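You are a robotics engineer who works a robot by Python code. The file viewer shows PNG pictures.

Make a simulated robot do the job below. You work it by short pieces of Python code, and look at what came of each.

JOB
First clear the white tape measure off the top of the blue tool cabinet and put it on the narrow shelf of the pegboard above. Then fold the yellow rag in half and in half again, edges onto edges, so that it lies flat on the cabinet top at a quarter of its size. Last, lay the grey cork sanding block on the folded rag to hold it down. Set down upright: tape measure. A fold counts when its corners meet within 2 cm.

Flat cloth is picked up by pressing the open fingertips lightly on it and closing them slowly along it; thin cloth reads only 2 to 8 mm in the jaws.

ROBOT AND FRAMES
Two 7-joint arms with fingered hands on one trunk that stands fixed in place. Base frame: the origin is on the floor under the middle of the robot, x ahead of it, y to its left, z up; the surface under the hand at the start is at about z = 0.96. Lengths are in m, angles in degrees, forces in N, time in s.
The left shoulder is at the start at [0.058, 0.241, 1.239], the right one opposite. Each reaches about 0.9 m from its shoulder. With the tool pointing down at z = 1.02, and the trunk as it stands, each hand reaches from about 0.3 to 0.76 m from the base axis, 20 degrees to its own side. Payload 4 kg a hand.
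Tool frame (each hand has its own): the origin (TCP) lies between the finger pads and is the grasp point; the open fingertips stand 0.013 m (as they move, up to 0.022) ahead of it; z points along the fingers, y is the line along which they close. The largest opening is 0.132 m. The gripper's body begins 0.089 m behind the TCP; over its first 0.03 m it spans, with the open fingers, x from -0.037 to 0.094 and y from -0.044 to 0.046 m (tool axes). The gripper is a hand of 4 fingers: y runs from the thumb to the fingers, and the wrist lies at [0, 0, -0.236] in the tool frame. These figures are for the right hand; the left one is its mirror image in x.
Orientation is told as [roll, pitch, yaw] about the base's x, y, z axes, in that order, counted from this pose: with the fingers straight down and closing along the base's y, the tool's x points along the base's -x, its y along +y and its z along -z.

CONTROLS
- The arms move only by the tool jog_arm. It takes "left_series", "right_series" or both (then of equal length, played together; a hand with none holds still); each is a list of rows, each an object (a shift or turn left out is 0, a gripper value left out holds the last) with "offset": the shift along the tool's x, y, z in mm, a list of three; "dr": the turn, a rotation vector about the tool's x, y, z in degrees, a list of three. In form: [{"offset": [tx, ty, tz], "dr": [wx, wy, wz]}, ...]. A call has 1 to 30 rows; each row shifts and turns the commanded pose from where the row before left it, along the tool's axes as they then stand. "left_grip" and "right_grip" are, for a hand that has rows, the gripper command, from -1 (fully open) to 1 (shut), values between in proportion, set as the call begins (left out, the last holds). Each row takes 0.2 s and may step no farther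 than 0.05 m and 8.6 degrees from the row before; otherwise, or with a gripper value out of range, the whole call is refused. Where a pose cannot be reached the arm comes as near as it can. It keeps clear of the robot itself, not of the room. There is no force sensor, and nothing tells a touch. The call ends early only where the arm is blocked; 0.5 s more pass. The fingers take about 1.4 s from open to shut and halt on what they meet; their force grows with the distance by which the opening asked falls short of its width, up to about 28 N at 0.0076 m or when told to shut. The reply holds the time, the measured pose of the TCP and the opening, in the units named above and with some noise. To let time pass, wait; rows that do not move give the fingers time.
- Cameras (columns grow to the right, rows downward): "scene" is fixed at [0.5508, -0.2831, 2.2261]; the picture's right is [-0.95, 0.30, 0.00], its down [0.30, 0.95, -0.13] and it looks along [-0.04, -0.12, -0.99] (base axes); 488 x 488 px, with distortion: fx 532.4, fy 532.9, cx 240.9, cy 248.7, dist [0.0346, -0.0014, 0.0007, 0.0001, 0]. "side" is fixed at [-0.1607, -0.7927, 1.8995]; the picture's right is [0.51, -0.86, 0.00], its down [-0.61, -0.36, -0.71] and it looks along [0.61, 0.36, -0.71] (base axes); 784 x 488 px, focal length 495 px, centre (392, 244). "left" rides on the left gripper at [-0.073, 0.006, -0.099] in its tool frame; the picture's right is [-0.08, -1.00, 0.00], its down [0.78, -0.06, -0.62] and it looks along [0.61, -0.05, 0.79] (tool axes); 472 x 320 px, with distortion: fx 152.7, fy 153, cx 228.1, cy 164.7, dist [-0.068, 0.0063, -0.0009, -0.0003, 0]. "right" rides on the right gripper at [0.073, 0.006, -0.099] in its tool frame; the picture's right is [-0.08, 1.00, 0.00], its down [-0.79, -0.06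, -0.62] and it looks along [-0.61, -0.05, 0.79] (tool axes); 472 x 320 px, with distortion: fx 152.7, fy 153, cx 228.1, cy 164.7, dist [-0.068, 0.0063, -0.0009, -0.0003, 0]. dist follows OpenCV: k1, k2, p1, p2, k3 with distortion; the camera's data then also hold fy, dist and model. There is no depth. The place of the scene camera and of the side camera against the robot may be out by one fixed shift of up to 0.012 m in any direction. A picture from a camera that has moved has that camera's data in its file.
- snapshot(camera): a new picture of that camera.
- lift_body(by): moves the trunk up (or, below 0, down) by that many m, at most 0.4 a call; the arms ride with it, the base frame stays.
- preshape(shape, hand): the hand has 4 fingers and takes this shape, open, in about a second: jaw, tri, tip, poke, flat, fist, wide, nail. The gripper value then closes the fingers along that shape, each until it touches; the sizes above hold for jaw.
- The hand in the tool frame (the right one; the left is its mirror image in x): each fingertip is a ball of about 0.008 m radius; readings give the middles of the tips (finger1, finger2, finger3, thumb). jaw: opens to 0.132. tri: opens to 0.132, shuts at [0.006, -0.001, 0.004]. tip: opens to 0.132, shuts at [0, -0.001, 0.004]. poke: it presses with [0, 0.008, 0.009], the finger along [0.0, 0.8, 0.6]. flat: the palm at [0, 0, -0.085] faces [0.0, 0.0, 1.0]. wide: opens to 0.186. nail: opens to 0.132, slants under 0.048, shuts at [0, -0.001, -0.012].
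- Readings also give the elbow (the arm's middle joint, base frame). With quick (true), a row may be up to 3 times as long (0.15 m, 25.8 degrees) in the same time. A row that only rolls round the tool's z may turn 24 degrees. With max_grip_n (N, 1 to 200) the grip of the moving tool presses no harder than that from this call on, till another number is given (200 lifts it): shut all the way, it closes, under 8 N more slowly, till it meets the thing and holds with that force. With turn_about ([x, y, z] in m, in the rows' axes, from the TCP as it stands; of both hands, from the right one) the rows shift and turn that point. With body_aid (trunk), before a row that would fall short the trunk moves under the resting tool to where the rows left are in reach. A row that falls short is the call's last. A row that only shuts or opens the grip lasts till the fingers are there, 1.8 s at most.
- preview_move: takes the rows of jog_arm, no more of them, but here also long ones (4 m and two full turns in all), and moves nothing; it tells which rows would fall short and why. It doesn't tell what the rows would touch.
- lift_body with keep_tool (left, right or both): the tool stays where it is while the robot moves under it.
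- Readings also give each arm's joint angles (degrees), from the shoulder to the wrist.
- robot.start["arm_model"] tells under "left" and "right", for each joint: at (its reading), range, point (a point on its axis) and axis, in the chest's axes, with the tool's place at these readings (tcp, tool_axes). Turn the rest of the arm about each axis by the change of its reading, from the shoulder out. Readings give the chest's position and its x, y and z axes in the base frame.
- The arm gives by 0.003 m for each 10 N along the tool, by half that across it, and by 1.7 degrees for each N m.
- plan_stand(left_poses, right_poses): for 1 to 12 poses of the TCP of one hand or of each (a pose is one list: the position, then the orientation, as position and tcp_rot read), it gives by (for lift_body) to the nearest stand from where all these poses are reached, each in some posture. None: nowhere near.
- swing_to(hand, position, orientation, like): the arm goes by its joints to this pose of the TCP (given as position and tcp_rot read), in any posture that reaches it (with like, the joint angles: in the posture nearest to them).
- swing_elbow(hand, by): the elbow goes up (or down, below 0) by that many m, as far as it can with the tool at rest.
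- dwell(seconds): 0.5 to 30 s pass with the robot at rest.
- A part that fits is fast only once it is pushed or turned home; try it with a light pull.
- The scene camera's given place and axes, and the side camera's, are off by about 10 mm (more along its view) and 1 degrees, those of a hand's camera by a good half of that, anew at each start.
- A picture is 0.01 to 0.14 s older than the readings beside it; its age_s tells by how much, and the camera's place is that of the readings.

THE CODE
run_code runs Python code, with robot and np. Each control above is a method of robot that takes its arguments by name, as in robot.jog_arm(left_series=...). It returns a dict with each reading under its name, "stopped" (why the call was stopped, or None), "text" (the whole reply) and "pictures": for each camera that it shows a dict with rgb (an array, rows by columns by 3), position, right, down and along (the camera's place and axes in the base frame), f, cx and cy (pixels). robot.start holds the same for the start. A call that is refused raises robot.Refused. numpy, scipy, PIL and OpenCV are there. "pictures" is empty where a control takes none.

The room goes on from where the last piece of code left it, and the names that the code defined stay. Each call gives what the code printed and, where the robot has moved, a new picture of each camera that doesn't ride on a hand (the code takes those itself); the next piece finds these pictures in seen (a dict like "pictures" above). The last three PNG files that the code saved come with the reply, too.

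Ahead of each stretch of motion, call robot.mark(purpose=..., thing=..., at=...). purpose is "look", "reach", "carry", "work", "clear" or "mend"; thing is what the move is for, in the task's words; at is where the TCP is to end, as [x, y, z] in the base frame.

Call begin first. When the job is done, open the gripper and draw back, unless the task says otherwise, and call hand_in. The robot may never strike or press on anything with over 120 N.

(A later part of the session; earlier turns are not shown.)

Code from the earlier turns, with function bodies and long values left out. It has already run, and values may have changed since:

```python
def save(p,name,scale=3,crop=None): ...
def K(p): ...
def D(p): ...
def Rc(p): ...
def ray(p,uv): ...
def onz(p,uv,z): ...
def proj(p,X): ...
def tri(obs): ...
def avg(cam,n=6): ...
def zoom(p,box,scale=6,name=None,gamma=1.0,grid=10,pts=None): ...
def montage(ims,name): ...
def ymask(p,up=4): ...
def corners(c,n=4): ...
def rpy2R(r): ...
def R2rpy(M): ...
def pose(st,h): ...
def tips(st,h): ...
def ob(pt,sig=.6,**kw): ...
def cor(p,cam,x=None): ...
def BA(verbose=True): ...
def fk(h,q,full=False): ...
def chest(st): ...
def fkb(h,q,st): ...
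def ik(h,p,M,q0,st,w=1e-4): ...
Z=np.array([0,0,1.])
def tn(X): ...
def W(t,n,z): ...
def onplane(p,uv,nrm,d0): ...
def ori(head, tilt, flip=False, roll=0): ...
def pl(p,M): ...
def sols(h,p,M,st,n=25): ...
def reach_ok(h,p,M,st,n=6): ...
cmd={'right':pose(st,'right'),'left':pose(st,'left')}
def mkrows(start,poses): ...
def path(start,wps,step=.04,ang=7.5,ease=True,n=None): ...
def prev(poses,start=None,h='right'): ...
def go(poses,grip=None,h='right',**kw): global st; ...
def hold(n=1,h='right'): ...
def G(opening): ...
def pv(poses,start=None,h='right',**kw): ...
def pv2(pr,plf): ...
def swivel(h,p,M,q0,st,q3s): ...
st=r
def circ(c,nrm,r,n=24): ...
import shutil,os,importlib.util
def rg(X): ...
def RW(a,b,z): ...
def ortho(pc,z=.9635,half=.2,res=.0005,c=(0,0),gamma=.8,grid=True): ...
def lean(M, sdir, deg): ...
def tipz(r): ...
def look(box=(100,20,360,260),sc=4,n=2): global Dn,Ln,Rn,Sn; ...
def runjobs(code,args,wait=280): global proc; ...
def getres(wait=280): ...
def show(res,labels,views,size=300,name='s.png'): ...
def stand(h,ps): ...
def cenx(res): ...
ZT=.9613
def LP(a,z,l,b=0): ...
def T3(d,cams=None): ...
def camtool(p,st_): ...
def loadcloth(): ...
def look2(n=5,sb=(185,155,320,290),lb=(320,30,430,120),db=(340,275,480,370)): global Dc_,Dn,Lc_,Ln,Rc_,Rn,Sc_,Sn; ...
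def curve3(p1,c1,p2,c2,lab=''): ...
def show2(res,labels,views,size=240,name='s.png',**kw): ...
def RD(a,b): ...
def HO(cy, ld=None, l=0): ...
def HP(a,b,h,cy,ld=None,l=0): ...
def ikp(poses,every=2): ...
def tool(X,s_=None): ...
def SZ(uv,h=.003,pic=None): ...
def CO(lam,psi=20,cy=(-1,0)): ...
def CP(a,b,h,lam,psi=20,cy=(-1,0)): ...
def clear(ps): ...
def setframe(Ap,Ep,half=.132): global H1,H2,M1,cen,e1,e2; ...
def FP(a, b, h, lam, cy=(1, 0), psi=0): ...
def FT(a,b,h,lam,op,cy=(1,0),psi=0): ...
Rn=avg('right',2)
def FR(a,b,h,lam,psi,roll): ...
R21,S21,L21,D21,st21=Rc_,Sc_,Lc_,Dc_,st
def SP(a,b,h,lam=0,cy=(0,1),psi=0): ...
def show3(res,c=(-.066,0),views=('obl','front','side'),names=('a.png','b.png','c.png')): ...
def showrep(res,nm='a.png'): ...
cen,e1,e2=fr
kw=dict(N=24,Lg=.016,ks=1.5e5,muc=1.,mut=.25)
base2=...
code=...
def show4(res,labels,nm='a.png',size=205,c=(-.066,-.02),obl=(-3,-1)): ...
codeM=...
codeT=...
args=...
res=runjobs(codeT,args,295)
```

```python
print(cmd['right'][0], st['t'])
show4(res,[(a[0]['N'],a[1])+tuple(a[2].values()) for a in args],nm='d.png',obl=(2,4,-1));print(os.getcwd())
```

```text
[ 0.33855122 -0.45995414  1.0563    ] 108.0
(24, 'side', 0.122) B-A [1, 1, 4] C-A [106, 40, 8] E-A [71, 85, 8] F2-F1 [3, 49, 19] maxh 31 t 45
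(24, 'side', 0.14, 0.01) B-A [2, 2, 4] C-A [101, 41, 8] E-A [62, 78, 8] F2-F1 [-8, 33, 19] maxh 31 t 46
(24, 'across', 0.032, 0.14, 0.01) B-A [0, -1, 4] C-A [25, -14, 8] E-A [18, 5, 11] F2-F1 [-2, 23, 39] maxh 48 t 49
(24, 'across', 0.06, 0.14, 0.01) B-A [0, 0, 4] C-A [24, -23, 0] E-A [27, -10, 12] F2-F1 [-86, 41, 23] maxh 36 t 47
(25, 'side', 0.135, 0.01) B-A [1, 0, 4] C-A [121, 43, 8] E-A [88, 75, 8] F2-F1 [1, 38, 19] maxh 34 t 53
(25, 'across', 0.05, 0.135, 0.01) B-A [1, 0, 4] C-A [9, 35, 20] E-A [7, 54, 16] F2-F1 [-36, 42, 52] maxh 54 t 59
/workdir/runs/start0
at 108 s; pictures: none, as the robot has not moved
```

View /workdir/runs/start0/d.png

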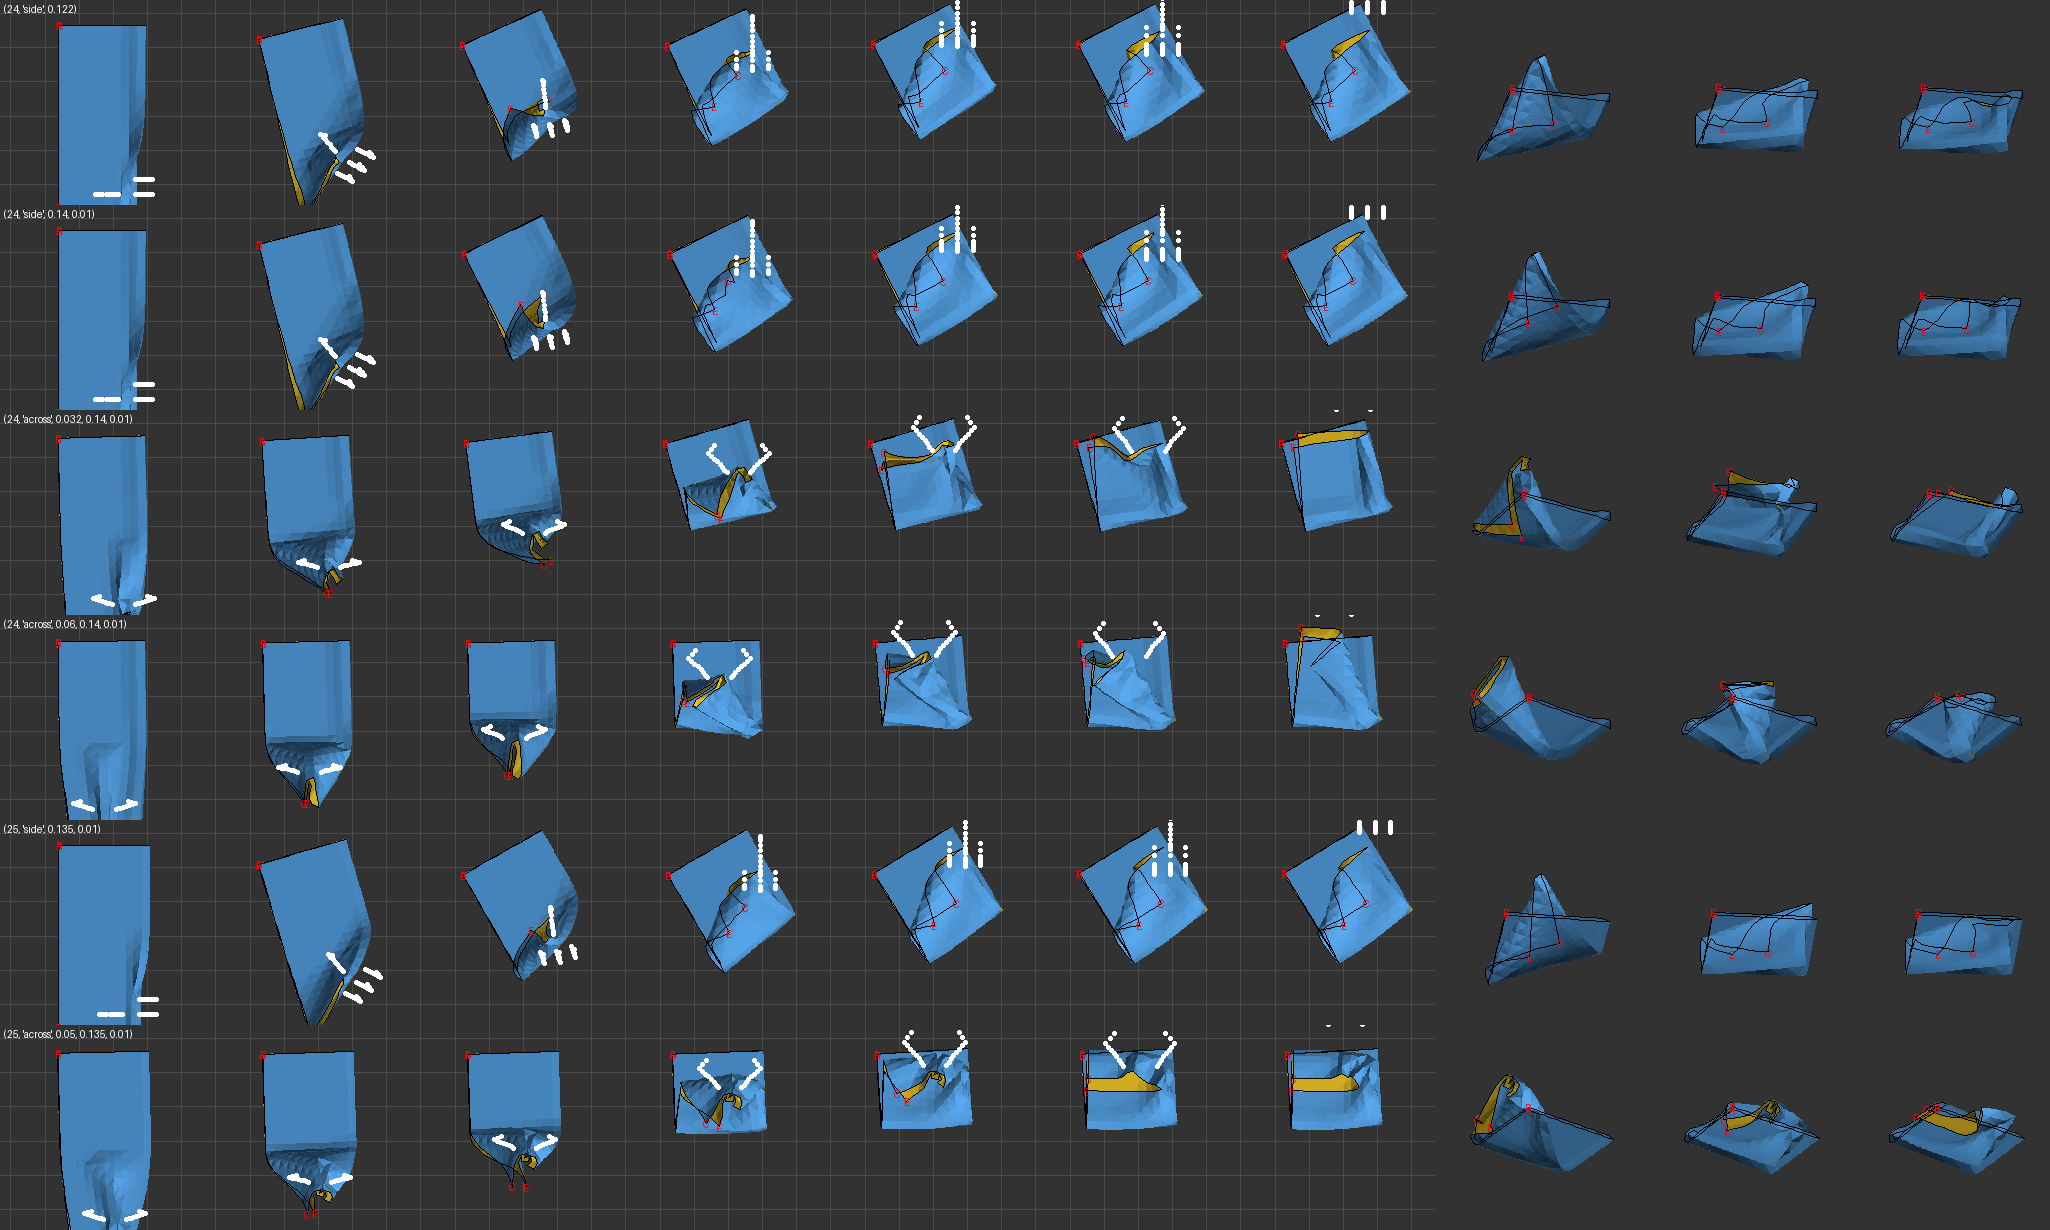

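```python
codeH=base2+'''
def tipp(a,b,z,l,g):
    R=HR(90,l,270);return (np.array([a,b,z])-R.apply([0,g/2,0]),R,g)
def job(a):
    kw,mode,P=a;t=time.time();cl=folded(kw);out=[];H=[];snap=lambda:out.append((cl.x.copy(),H[0].sph(H[0].p,H[0].R,H[0].g,H[0].ex)))
    ac=cl.x[:,0].max()-P.get('w',.06)
    if mode=='hump':
        g0=P.get('g0',.054);bc=.133+P.get('o',-.002)-g0/2
        h=Hand(cl,(ac,bc,.026),HR(90),g0);H.append(h);h.move([((ac,bc,.0152),None)],.2);cl.pin_tips(h,[(k,m) for k in range(4) for m in(cl.top,cl.bot)])
        h.move([],.6,g=.034);clamp2(cl,h);h.move([((ac,bc,.0175),None)],.2,ex=.002);snap();d=g0/2+.006
    else:
        d=.016;bc=.133-d
        rows=[cl.near(np.array([ac,bc,.006]),cl.top)[0],cl.near(np.array([ac,bc,.002]),cl.bot)[0]]
        h=Hand(cl,(ac,bc,.004),HR(90,-89,270),.026);H.append(h);rad=cl.rad;cl.rad=-1
        ex=[cl.near(np.array([ac+s,bc,.002]),cl.bot)[0] for s in(-.023,.023)]
        sph=h.sph(h.p,h.R,h.g,h.ex);Wt=np.zeros((4,40));Wt[0,[0,10]]=.58,.42;Wt[1,[0,10]]=.42,.58;Wt[2,[0,10,30]]=.42,-.42,1;Wt[3,[0,10,20]]=.42,-.42,1
        cl.pins=(sp.csr_matrix(np.array(rows+ex)),Wt,np.zeros((4,3)));h.move([((ac,bc-.004,.025),HR(90,-55,270)),((ac,bc-.015,.04),HR(90,-25,270))],.6);cl.rad=rad;axispins(cl,h,rows,[.42,.58]);h.move([],.2,ex=.003);snap()
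    r=.133-d-.010
    h.move([((ac,.075,.075),HR(90,0,270)),((ac,.035,r+.008),HR(90,8,270))],.7);snap()
    h.move([((ac,.005,r+P.get('up',.024)),HR(90,15,270))],.5);snap()
    h.move([((ac,-.04,.012+r*.9),HR(90,28,270)),((ac,-.072,.012+r*.65),HR(90,38,270))],.7);snap()
    be=-(.133-d)+.002
    h.move([((ac,be,.038),HR(90,45,270))],.6);snap();cl.pins=None
    if mode=='hump':
        h.move([tipp(ac,be+.034,.05,42,.06)],.4,ex=0);snap()
        h.move([tipp(ac,be+.046,.05,5,.07)],.4);h.move([tipp(ac,be+.044,.0255,-12,.07)],.3)
        h.move([tipp(ac,be,.0265,-12,.07),tipp(ac,be-.03,.030,-12,.07),tipp(ac,be-.05,.05,-12,.07)],.9);cl.run(.4);snap()
    else:
        h.move([((ac,be+.003,.043),None)],.3,g=.04,ex=0);snap();h.move([((ac,-.145,.043),None),((ac,-.16,.07),None)],.6);cl.run(.4);snap()
    return dict(T=cl.T,out=out,t=time.time()-t,I=cl.I)
'''
k20=dict(kw,N=20,Lg=.019);k25=dict(kw,N=25)
args=[(k_,m,{}) for k_ in(kw,k25,k20) for m in('hump','edge')]
res=runjobs(codeH,args,295)
if res: show4(res,[(a[0]['N'],a[1]) for a in args],nm='a.png',obl=(2,4,5,-1),size=180)
```

```text
took 145 
(24, 'hump') B-A [0, 0, 4] C-A [38, -14, 8] E-A [22, 9, 10] F2-F1 [29, 32, 16] maxh 34 t 55
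(24, 'edge') B-A [0, 0, 4] C-A [25, -5, 26] E-A [19, 4, 16] F2-F1 [-3, 19, 41] maxh 50 t 41
(25, 'hump') B-A [0, -1, 4] C-A [15, -48, 0] E-A [1, -25, 0] F2-F1 [-1, -22, 14] maxh 28 t 65
(25, 'edge') B-A [1, 0, 4] C-A [17, -10, 8] E-A [7, 6, 11] F2-F1 [-1, 9, 30] maxh 32 t 51
(20, 'hump') B-A [10, -8, 4] C-A [25, 23, 25] E-A [36, 44, 15] F2-F1 [19, 121, 61] maxh 75 t 38
(20, 'edge') B-A [4, -1, 4] C-A [26, -1, 8] E-A [13, 21, 8] F2-F1 [-6, 28, 34] maxh 44 t 29
at 108 s; pictures: a.png
```

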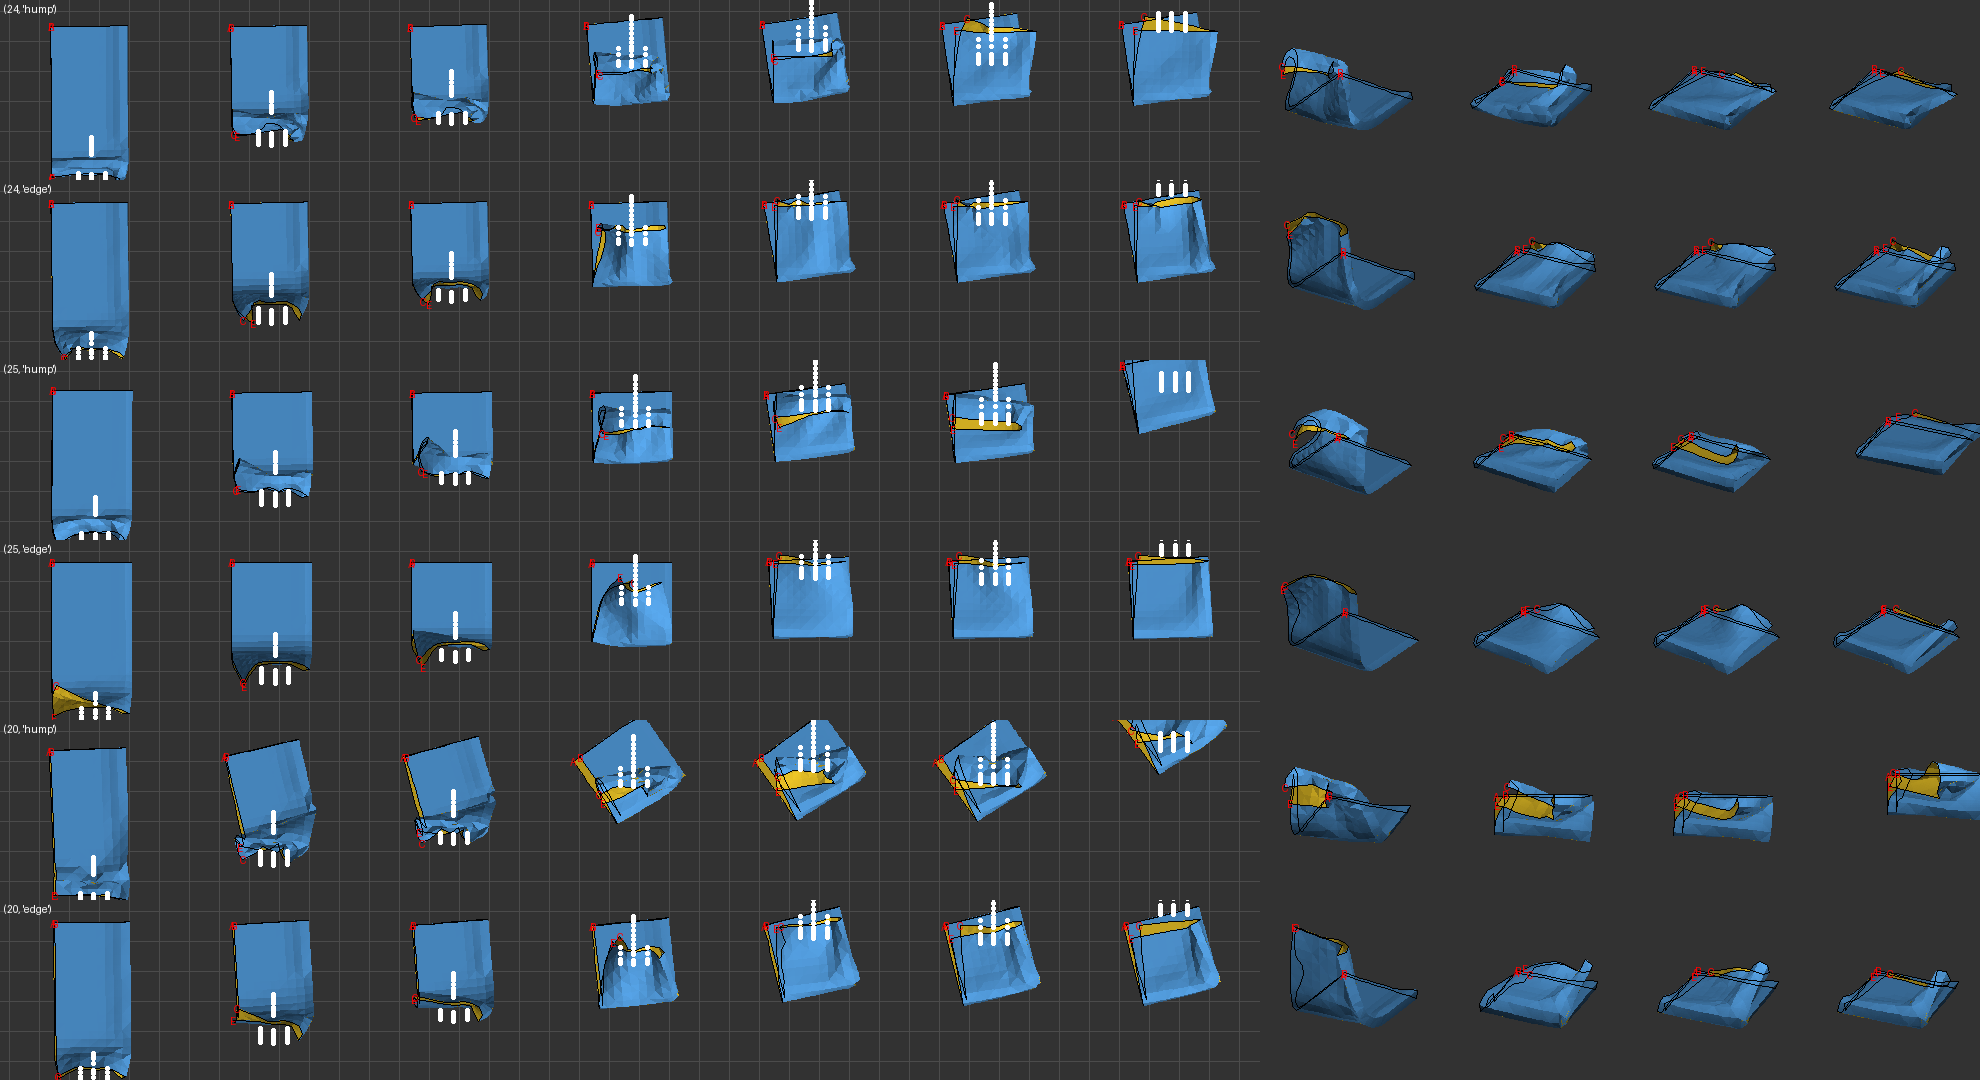

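```python
codeH2=base2+'''
def tipp(a,b,z,l,g):
    R=HR(90,l,270);return (np.array([a,b,z])-R.apply([0,g/2,0]),R,g)
def job(a):
    kw,mode,P=a;t=time.time();cl=folded(kw);out=[];H=[];snap=lambda:out.append((cl.x.copy(),H[0].sph(H[0].p,H[0].R,H[0].g,H[0].ex)))
    ac=cl.x[:,0].max()-P.get('w',.06);L=P.get('L',.044)
    th=np.array([ac,.133-L,.0152])
    def hp(b,z): f=np.array([ac,b,z]);v=f-th;return ((f+th)/2,HR(90,np.degrees(np.arctan2(v[2],v[1])),270),np.linalg.norm(v))
    p,R,g=hp(.133+.0105,.009);h=Hand(cl,p+[0,0,.012],R,g);H.append(h);h.move([(p,R,g)],.2);h.move([hp(.133+.009,.009)],.1)
    cl.pin_tips(h,[(k,m) for k in range(4) for m in(cl.top,cl.bot)]);h.move([hp(.133-L+.033,.012)],.6);clamp2(cl,h);h.move([((ac,h.p[1],.018),HR(90))],.2,ex=.002);snap();d=L/2+.004
    r=.133-d-.010
    h.move([((ac,.08,.075),HR(90,3,270)),((ac,.04,r+.008),HR(90,10,270))],.7);snap()
    h.move([((ac,.008,r+P.get('up',.022)),HR(90,17,270))],.5);snap()
    h.move([((ac,-.04,.012+r*.9),HR(90,30,270)),((ac,-.072,.012+r*.65),HR(90,39,270))],.7);snap()
    be=-(.133-d)+.002
    h.move([((ac,be,.038),HR(90,45,270))],.6);snap();cl.pins=None
    h.move([((ac,be+.006,.047),None)],.4,g=.055,ex=0);snap();h.move([((ac,-.14,.048),None),((ac,-.16,.08),None)],.6);cl.run(.4);snap()
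    return dict(T=cl.T,out=out,t=time.time()-t,I=cl.I)
'''
args=[(k_,'push',P_) for k_ in(kw,k25,k20) for P_ in(dict(L=.044,w=.06),dict(L=.04,w=.048))]
res=runjobs(codeH2,args,295)
if res: show4(res,[(a[0]['N'],)+tuple(a[2].values()) for a in args],nm='a.png',obl=(0,2,4,-1),size=180)
```

```text
took 139 
(24, 0.044, 0.06) B-A [0, 0, 4] C-A [15, -28, 0] E-A [5, -13, 9] F2-F1 [-4, -11, 27] maxh 43 t 47
(24, 0.04, 0.048) B-A [0, 0, 4] C-A [28, -17, 7] E-A [26, 46, 16] F2-F1 [-3, 26, 33] maxh 48 t 49
(25, 0.044, 0.06) B-A [1, 0, 4] C-A [15, -28, 0] E-A [10, 53, 16] F2-F1 [-26, 9, 35] maxh 39 t 55
(25, 0.04, 0.048) B-A [1, 0, 4] C-A [30, -27, 0] E-A [15, -6, 8] F2-F1 [8, 7, 31] maxh 33 t 57
(20, 0.044, 0.06) B-A [7, -4, 4] C-A [30, -12, 8] E-A [16, 16, 8] F2-F1 [-7, 29, 36] maxh 45 t 32
(20, 0.04, 0.048) B-A [10, -11, 4] C-A [23, -4, 8] E-A [8, 51, 0] F2-F1 [-10, 31, 19] maxh 26 t 32
at 108 s; pictures: a.png
```

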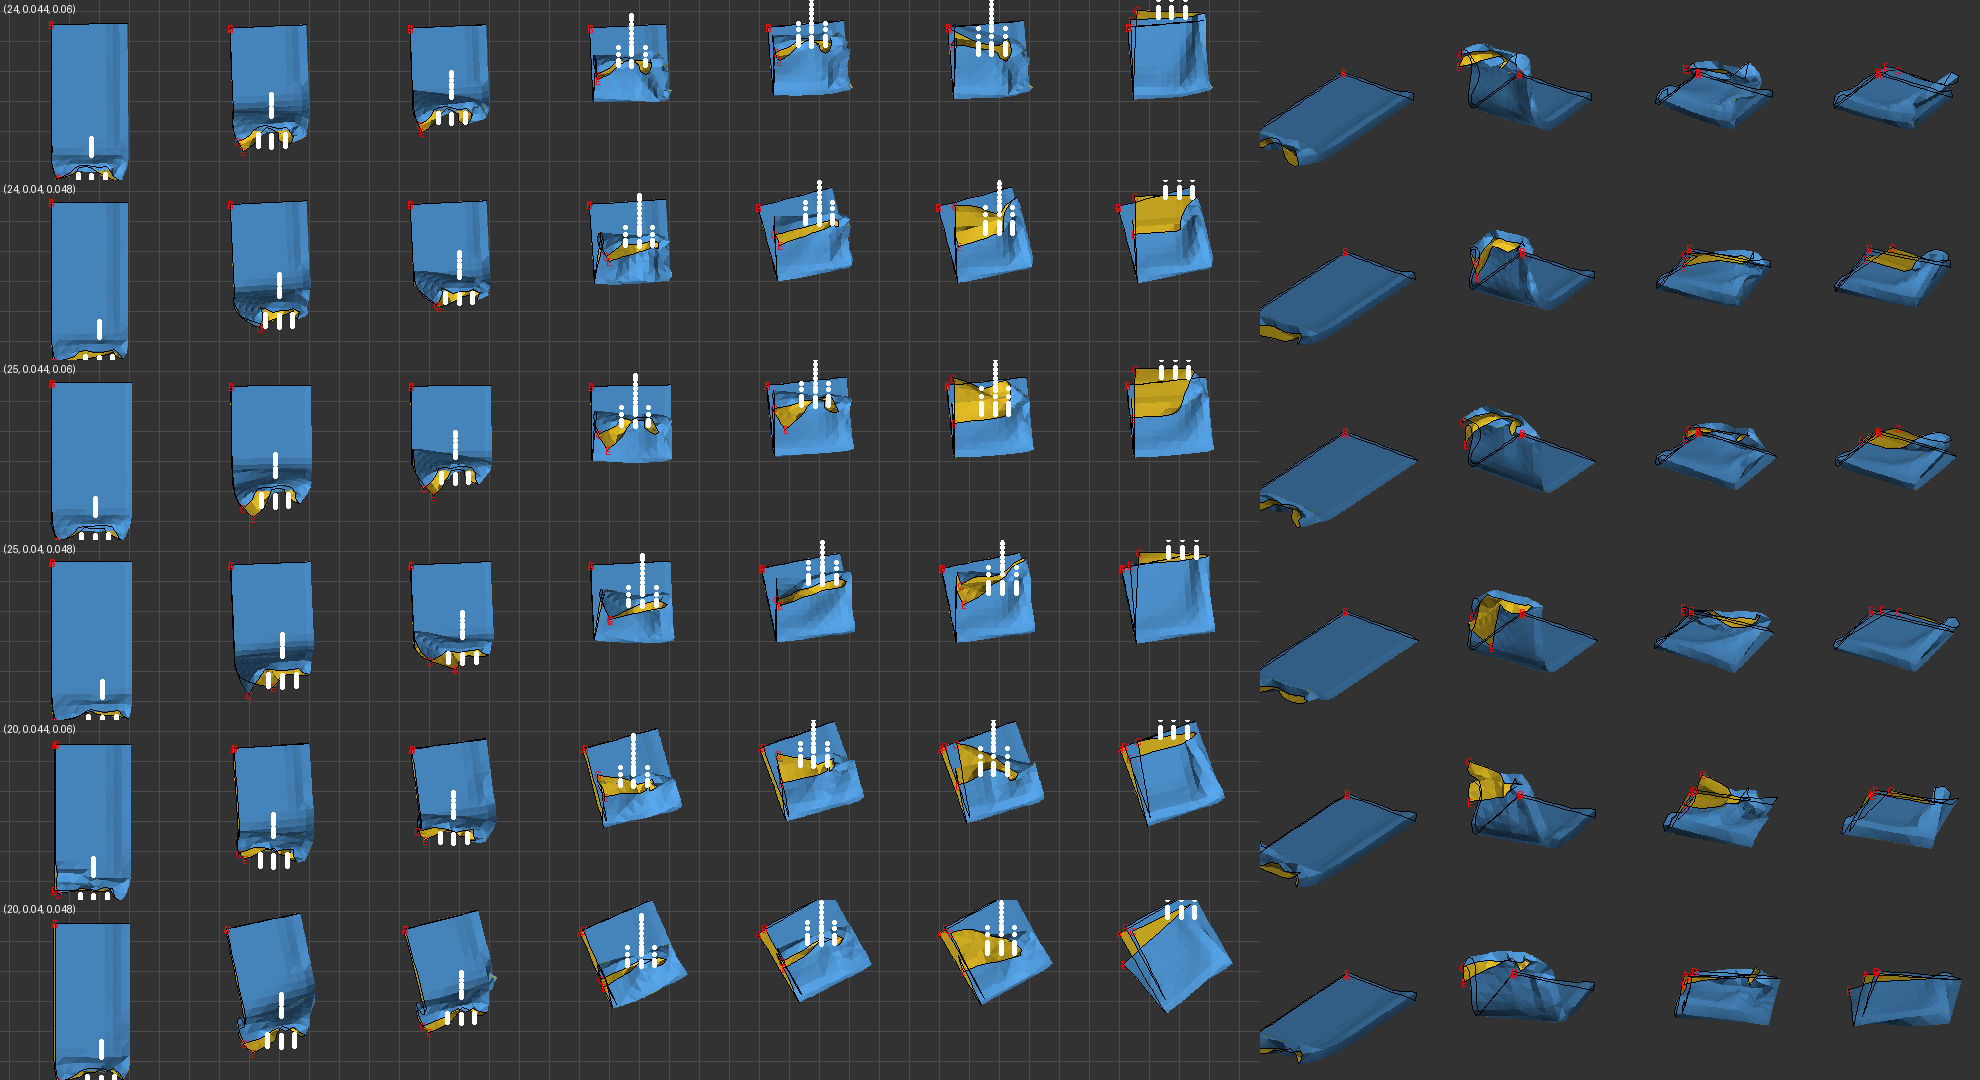

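```python
def drum(poses,q=None):
    q=np.array(st['right_joint angles']) if q is None else q;out=[]
    for p,M in poses:
        q,e=ik('right',p,M,q,st);_,_,pts,axs=fkb('right',q,st);ax=axs[5];c=p-.236*M[:,2];u=np.cross(ax,Z);u/=np.linalg.norm(u);v=np.cross(ax,u)
        P=np.array([c+s*ax+.046*(np.cos(t)*u+np.sin(t)*v) for s in(-.042,.042) for t in np.linspace(0,2*np.pi,24)]+[c+s*ax for s in(-.06,.06)]+[p+M@np.array([.094,0,-.12])])
        T_=np.array([tn(x) for x in P]);d=np.hypot(np.maximum(0,.829-T_[:,1]),np.maximum(0,np.maximum(1.248-T_[:,2],T_[:,2]-1.278)));out.append(d.min())
    return np.round(out,3),q,P
w=[SP(-.095,.03,.08,4,(.65,.76)),SP(-.06,.111,.042,-2)]
ps=path(cmd['right'],w,ang=8.2);print(len(ps),pv(ps))
d,q,P=drum(ps+[SP(-.06,.113,.016,-5),SP(-.06,.104,.016,-7),SP(-.06,.095,.04,0),SP(-.06,.075,.078,4),SP(-.06,.04,.115,10),SP(-.06,.01,.128,17)]);print(d,q.round(0))
# check the drum model against a picture: project it for the present pose
d,q,P=drum([cmd['right']]);a=zoom(S21,(285,120,385,220),8,pts=proj(S21,P),gamma=.7);b=zoom(D21,(325,235,425,335),8,pts=proj(D21,P),gamma=.7);montage([a,b],'a.png');
```

```text
15 every row is in reach
[0.201 0.197 0.19  0.181 0.171 0.159 0.145 0.13  0.113 0.092 0.07  0.048 0.025 0.008 0.002 0.001 0.004 0.022 0.055 0.112 0.154] [ 116.   83.   77.  112. -100. -102.   99.]
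at 108 s; pictures: scene, side, a.png
```

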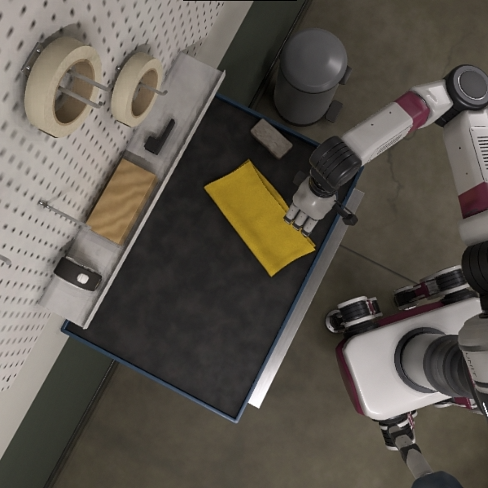

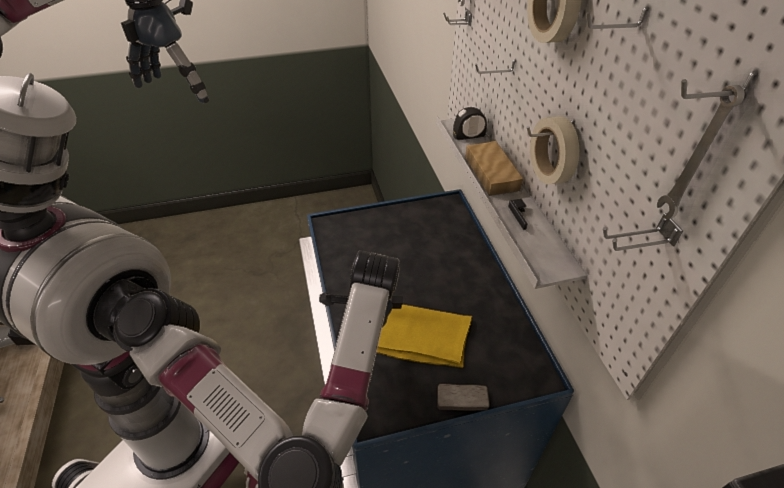

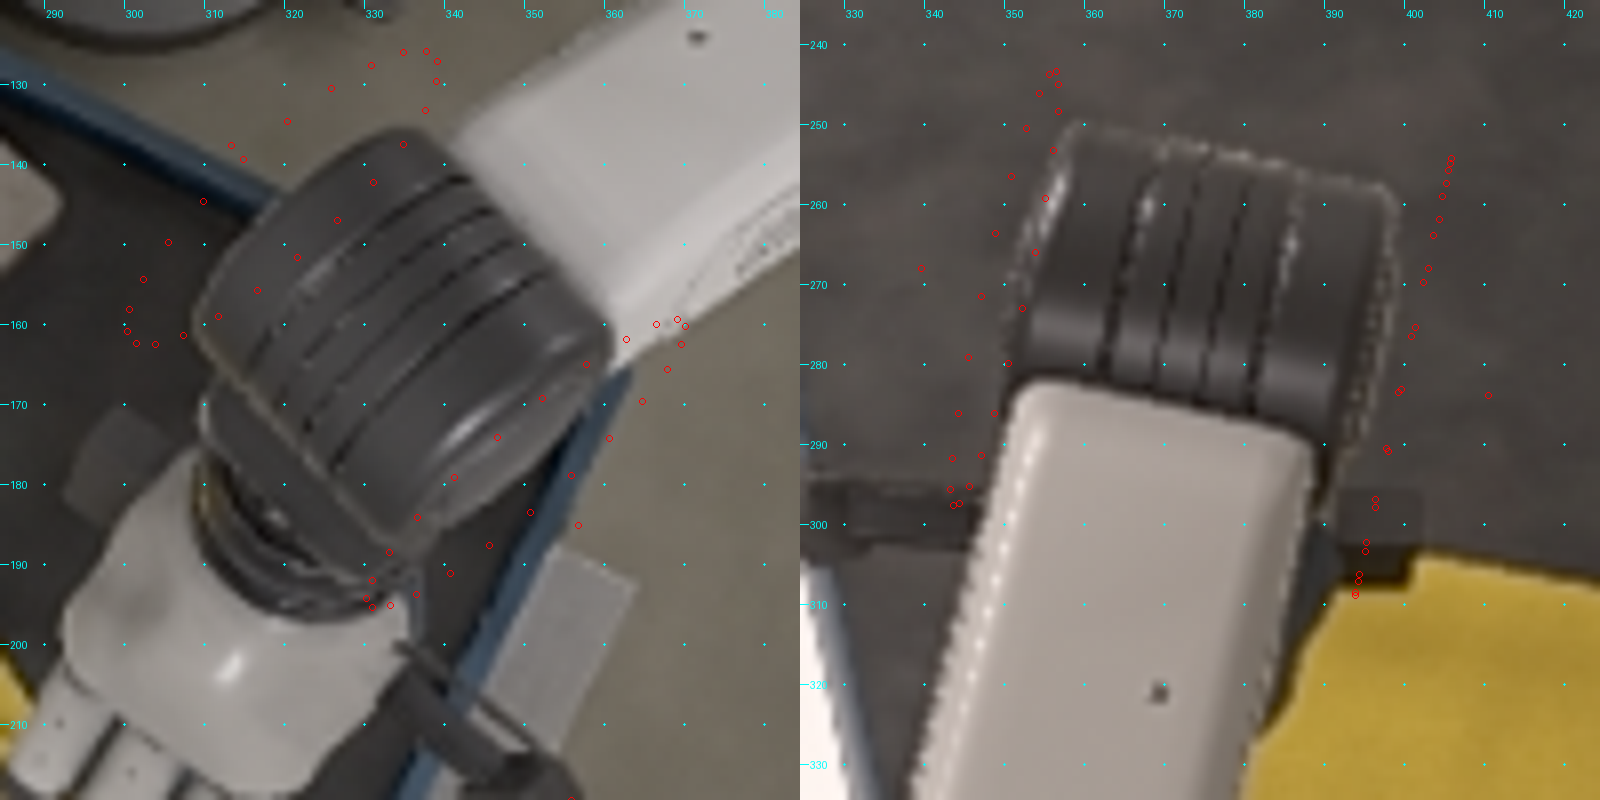

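```python
def drum(poses,q=None,r=.038,hl=.037):
    q=np.array(st['right_joint angles']) if q is None else q;out=[]
    for p,M in poses:
        q,e=ik('right',p,M,q,st);_,_,pts,axs=fkb('right',q,st);ax=axs[5];c=p-.236*M[:,2];u=np.cross(ax,Z);u/=np.linalg.norm(u);v=np.cross(ax,u)
        P=np.array([c+s*ax+r*(np.cos(t)*u+np.sin(t)*v) for s in(-hl,hl) for t in np.linspace(0,2*np.pi,36)]+[p+M@np.array([.094,0,-.12])])
        T_=np.array([tn(x) for x in P]);d=np.hypot(np.maximum(0,.829-T_[:,1]),np.maximum(0,np.maximum(1.248-T_[:,2],T_[:,2]-1.278)));out.append(d.min())
    return np.round(out,3),q,P
print(FP(0,0,0,0,(0,1),2)[1][:,2]@e1)
w=[SP(-.097,.03,.078,5,(.65,.76)),SP(-.06,.109,.040,1,psi=1.5)]
ps=path(cmd['right'],w,ang=8.2)
d,q,P=drum(ps+[SP(-.06,.112,.028,-2,psi=1.5),SP(-.06,.113,.016,-5,psi=1.5),SP(-.06,.104,.016,-6,psi=1.5),SP(-.06,.095,.04,0)]);print(d,q.round(0))
if d.min()>.011:
    robot.mark(purpose="reach",thing="yellow rag (far end, for the second fold)",at=RW(-.06,.113,ZT+.016).round(4).tolist())
    go(ps,grip=G(.037));print(np.array(tipz(st))-[0,0,ZT]);look2(sb=(190,145,325,280));zoom(Rn,(120,40,340,240),7,'c.png',gamma=.9,grid=10)
```

```text
0.034899496702500976
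[0.21  0.205 0.199 0.191 0.181 0.17  0.157 0.142 0.126 0.108 0.088 0.068 0.048 0.032 0.025 0.015 0.013 0.017 0.031] [107.  80.  72.  83. -87. -87.  74.]
t 111.4 stopped None pos [ 0.4641 -0.6064  1.0026] err mm [-1.   0.7  1.3] rot err [0.3 0.2 0.2] open 0.038 q [107.9, 80.8, 70.9, 81.4, -87.3, -85.7, 71.9] elbow [0.1387, -0.5756, 1.2516] chest [0.0381, 0.0009, 1.2381]
[[-0.037   0.134   0.0371]
 [-0.0603  0.1336  0.0368]
 [-0.0835  0.135   0.0361]
 [-0.0608  0.08    0.038 ]]
at 111 s; pictures: scene, side, a.png, b.png, c.png
```

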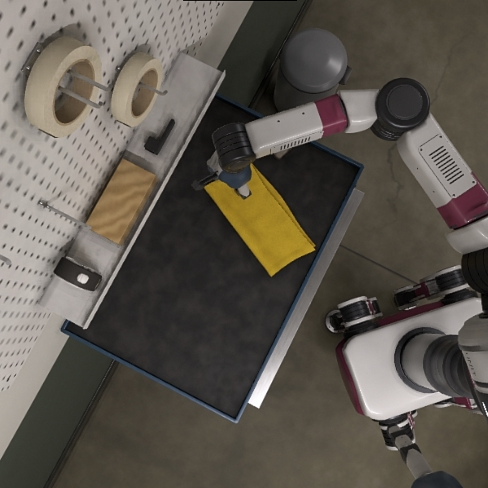

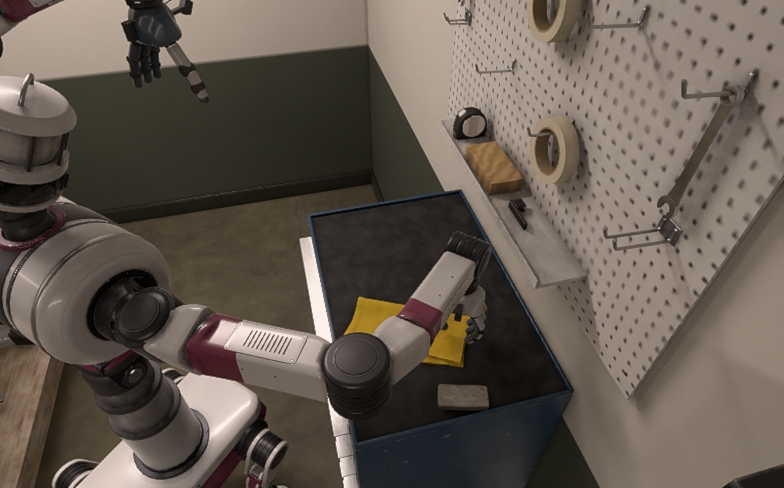

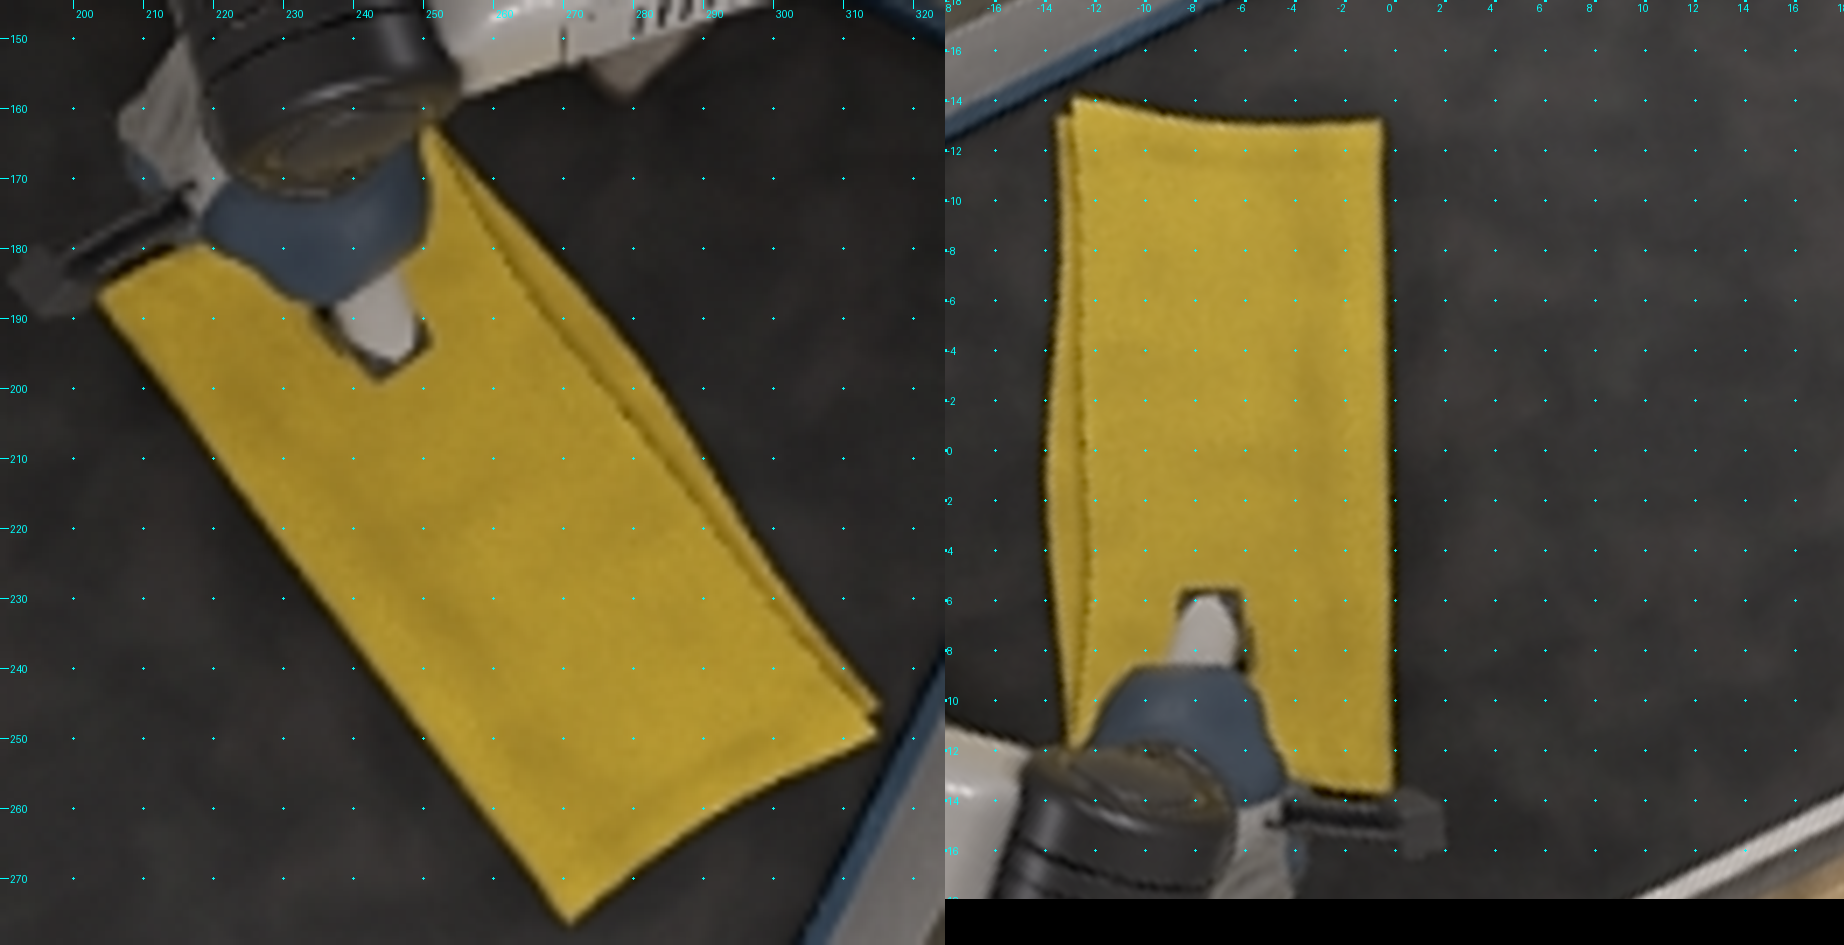

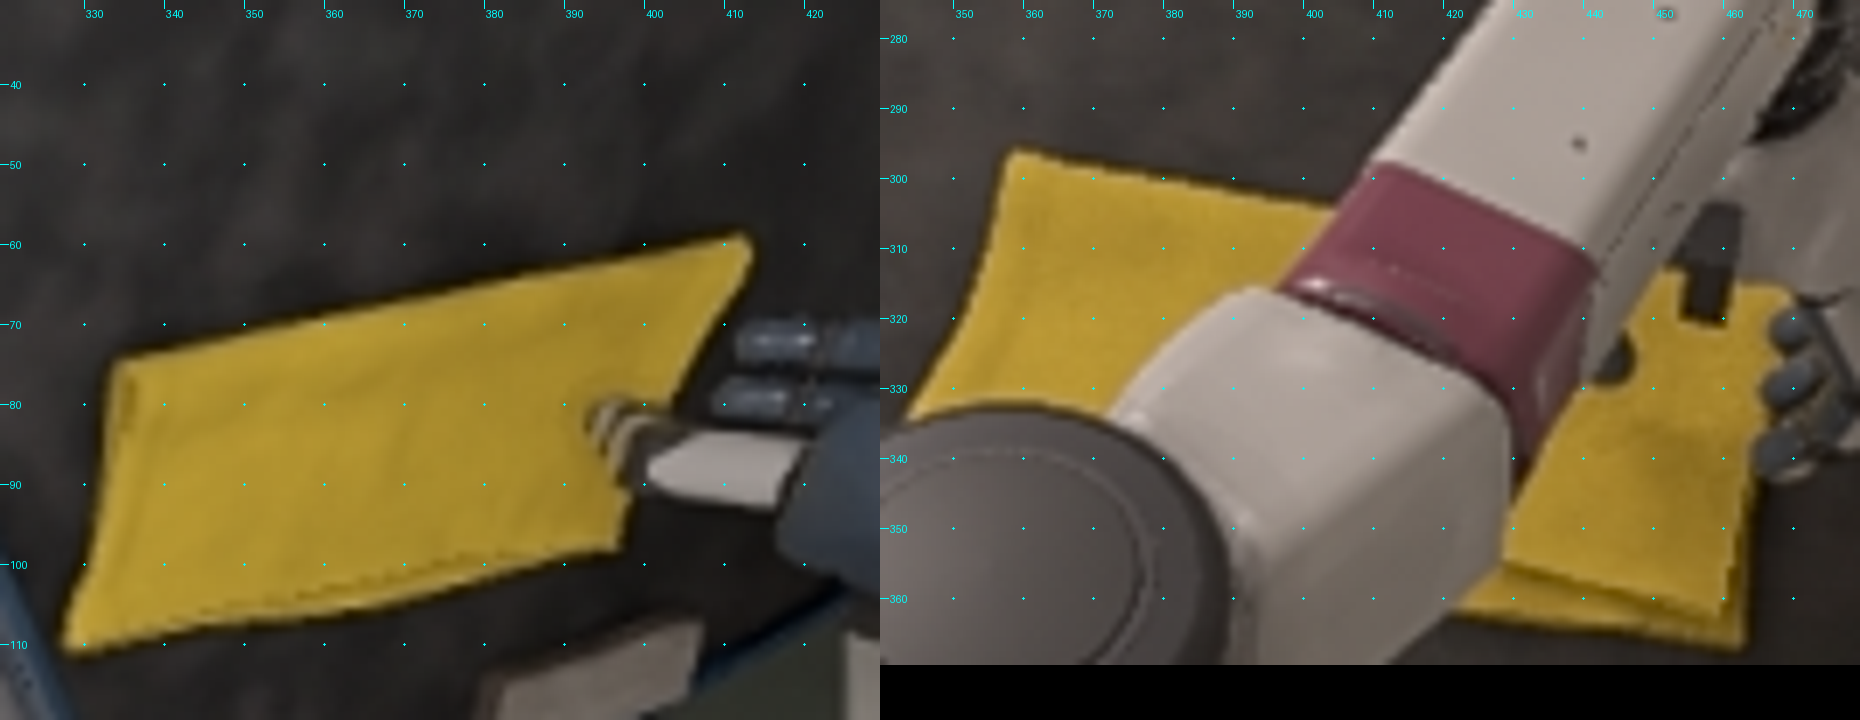

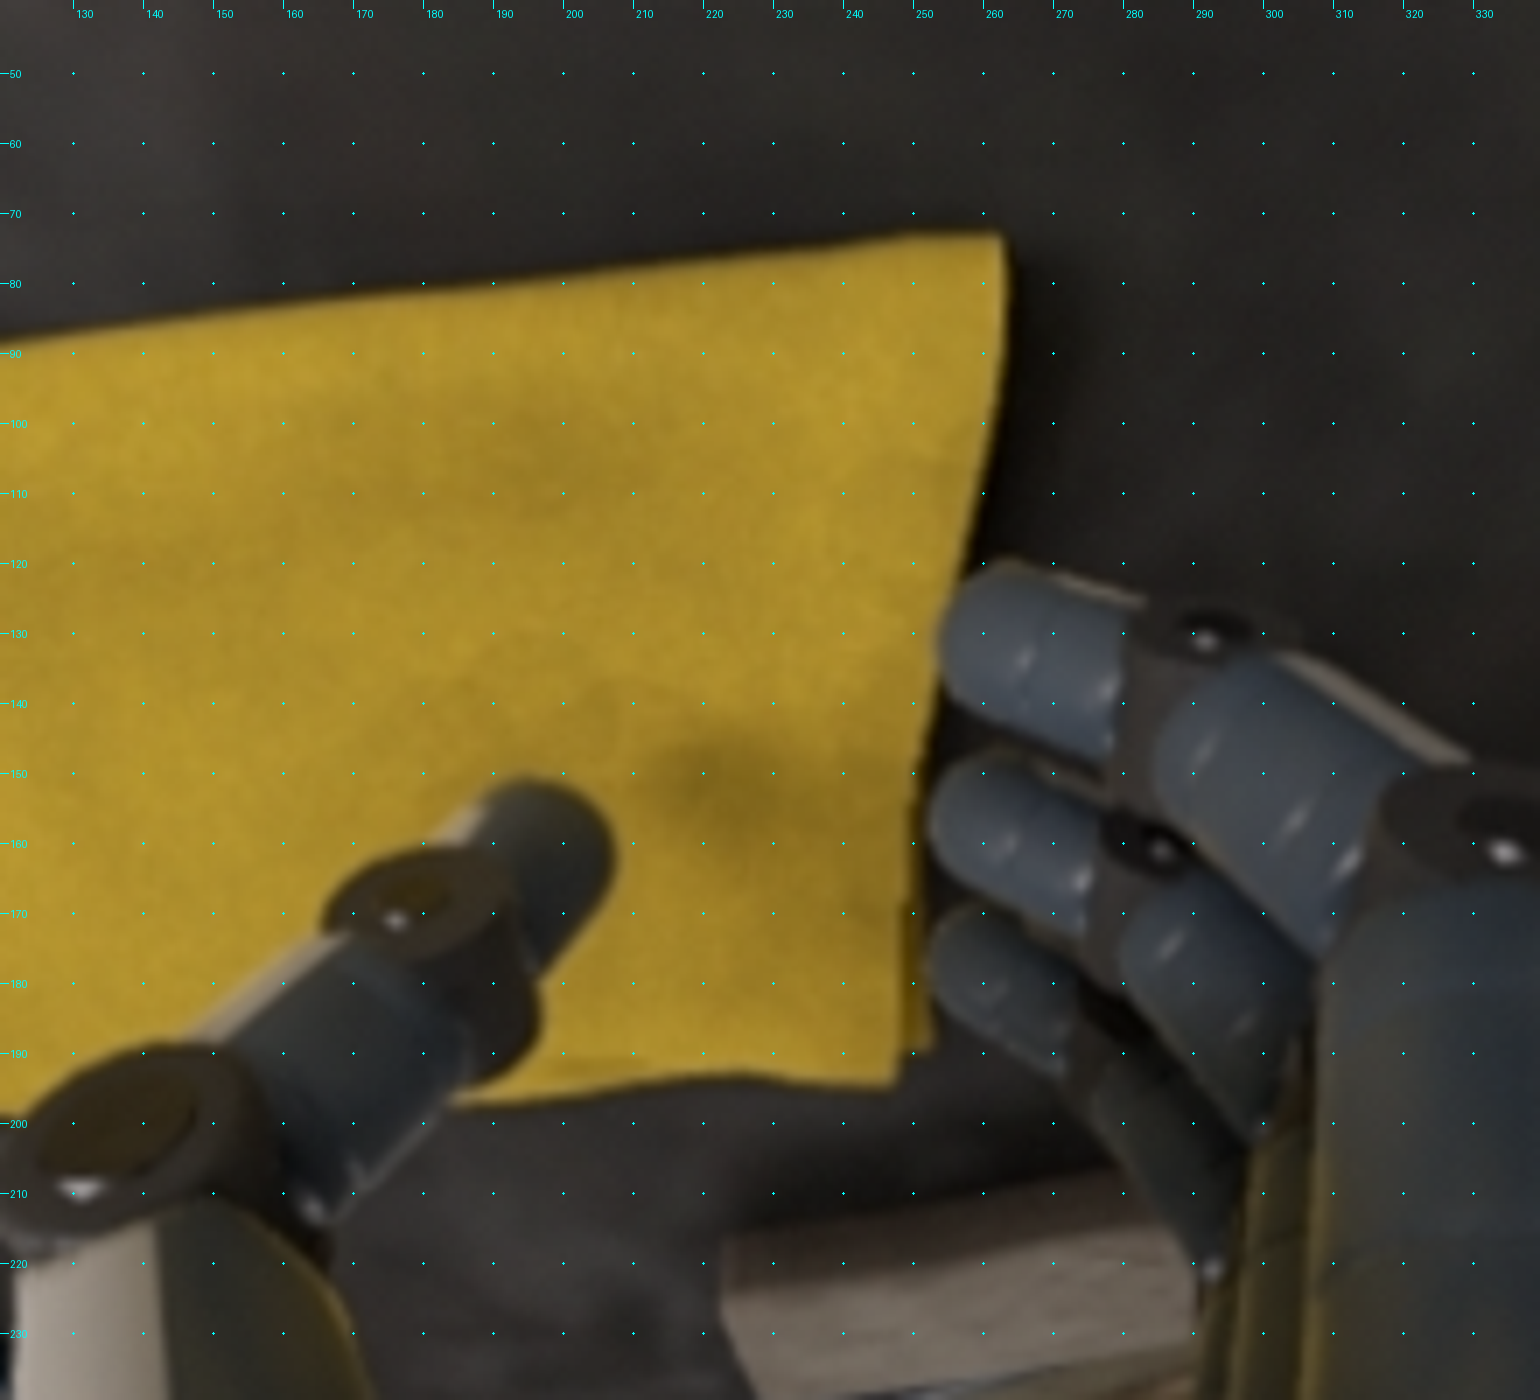

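```python
R22,S22,L22,D22,st22=Rc_,Sc_,Lc_,Dc_,st
for uv in [(263,73),(263,90),(260,106),(256.5,122),(253,138),(250,152),(248.5,170),(247.5,194)]: print('top',uv,SZ(uv,.010,R22))
for uv in [(251.5,160),(252,175),(252.7,189.5)]: print('bot',uv,SZ(uv,.003,R22))
T3(dict(C=[(248.8,160),(459.5,362),(247.5,194.3)],E=[(248.2,158.5),(463,366.5),(252.7,189.5)],F2=[(203.5,187),(471.3,315.8),(262.5,73)]),cams=(S21,D21,R22));
im=zoom(Rn,(235,120,275,200),14,'a.png',gamma=.55)
```

```text
top (263, 73) [-0.0049  0.1333  0.01  ]
top (263, 90) [-0.0171  0.1339  0.01  ]
top (260, 106) [-0.0296  0.1321  0.01  ]
top (256.5, 122) [-0.0436  0.1296  0.01  ]
top (253, 138) [-0.0592  0.1269  0.01  ]
top (250, 152) [-0.0747  0.1243  0.01  ]
top (248.5, 170) [-0.0978  0.123   0.01  ]
top (247.5, 194) [-0.1363  0.1223  0.01  ]
bot (251.5, 160) [-0.0896  0.1271  0.003 ]
bot (252, 175) [-0.1115  0.1283  0.003 ]
bot (252.7, 189.5) [-0.1361  0.1299  0.003 ]
C [-0.1295  0.124   0.0157] [[0.9, 0.2], [-0.3, -0.5], [2.0, -0.7]]
E [-0.1326  0.1317  0.0052] [[0.5, -0.2], [-0.9, -0.4], [1.8, -0.8]]
F2 [-0.0028  0.1347  0.013 ] [[0.7, -0.1], [-0.7, 0.1], [3.4, -2.9]]
at 111 s; pictures: a.png
```

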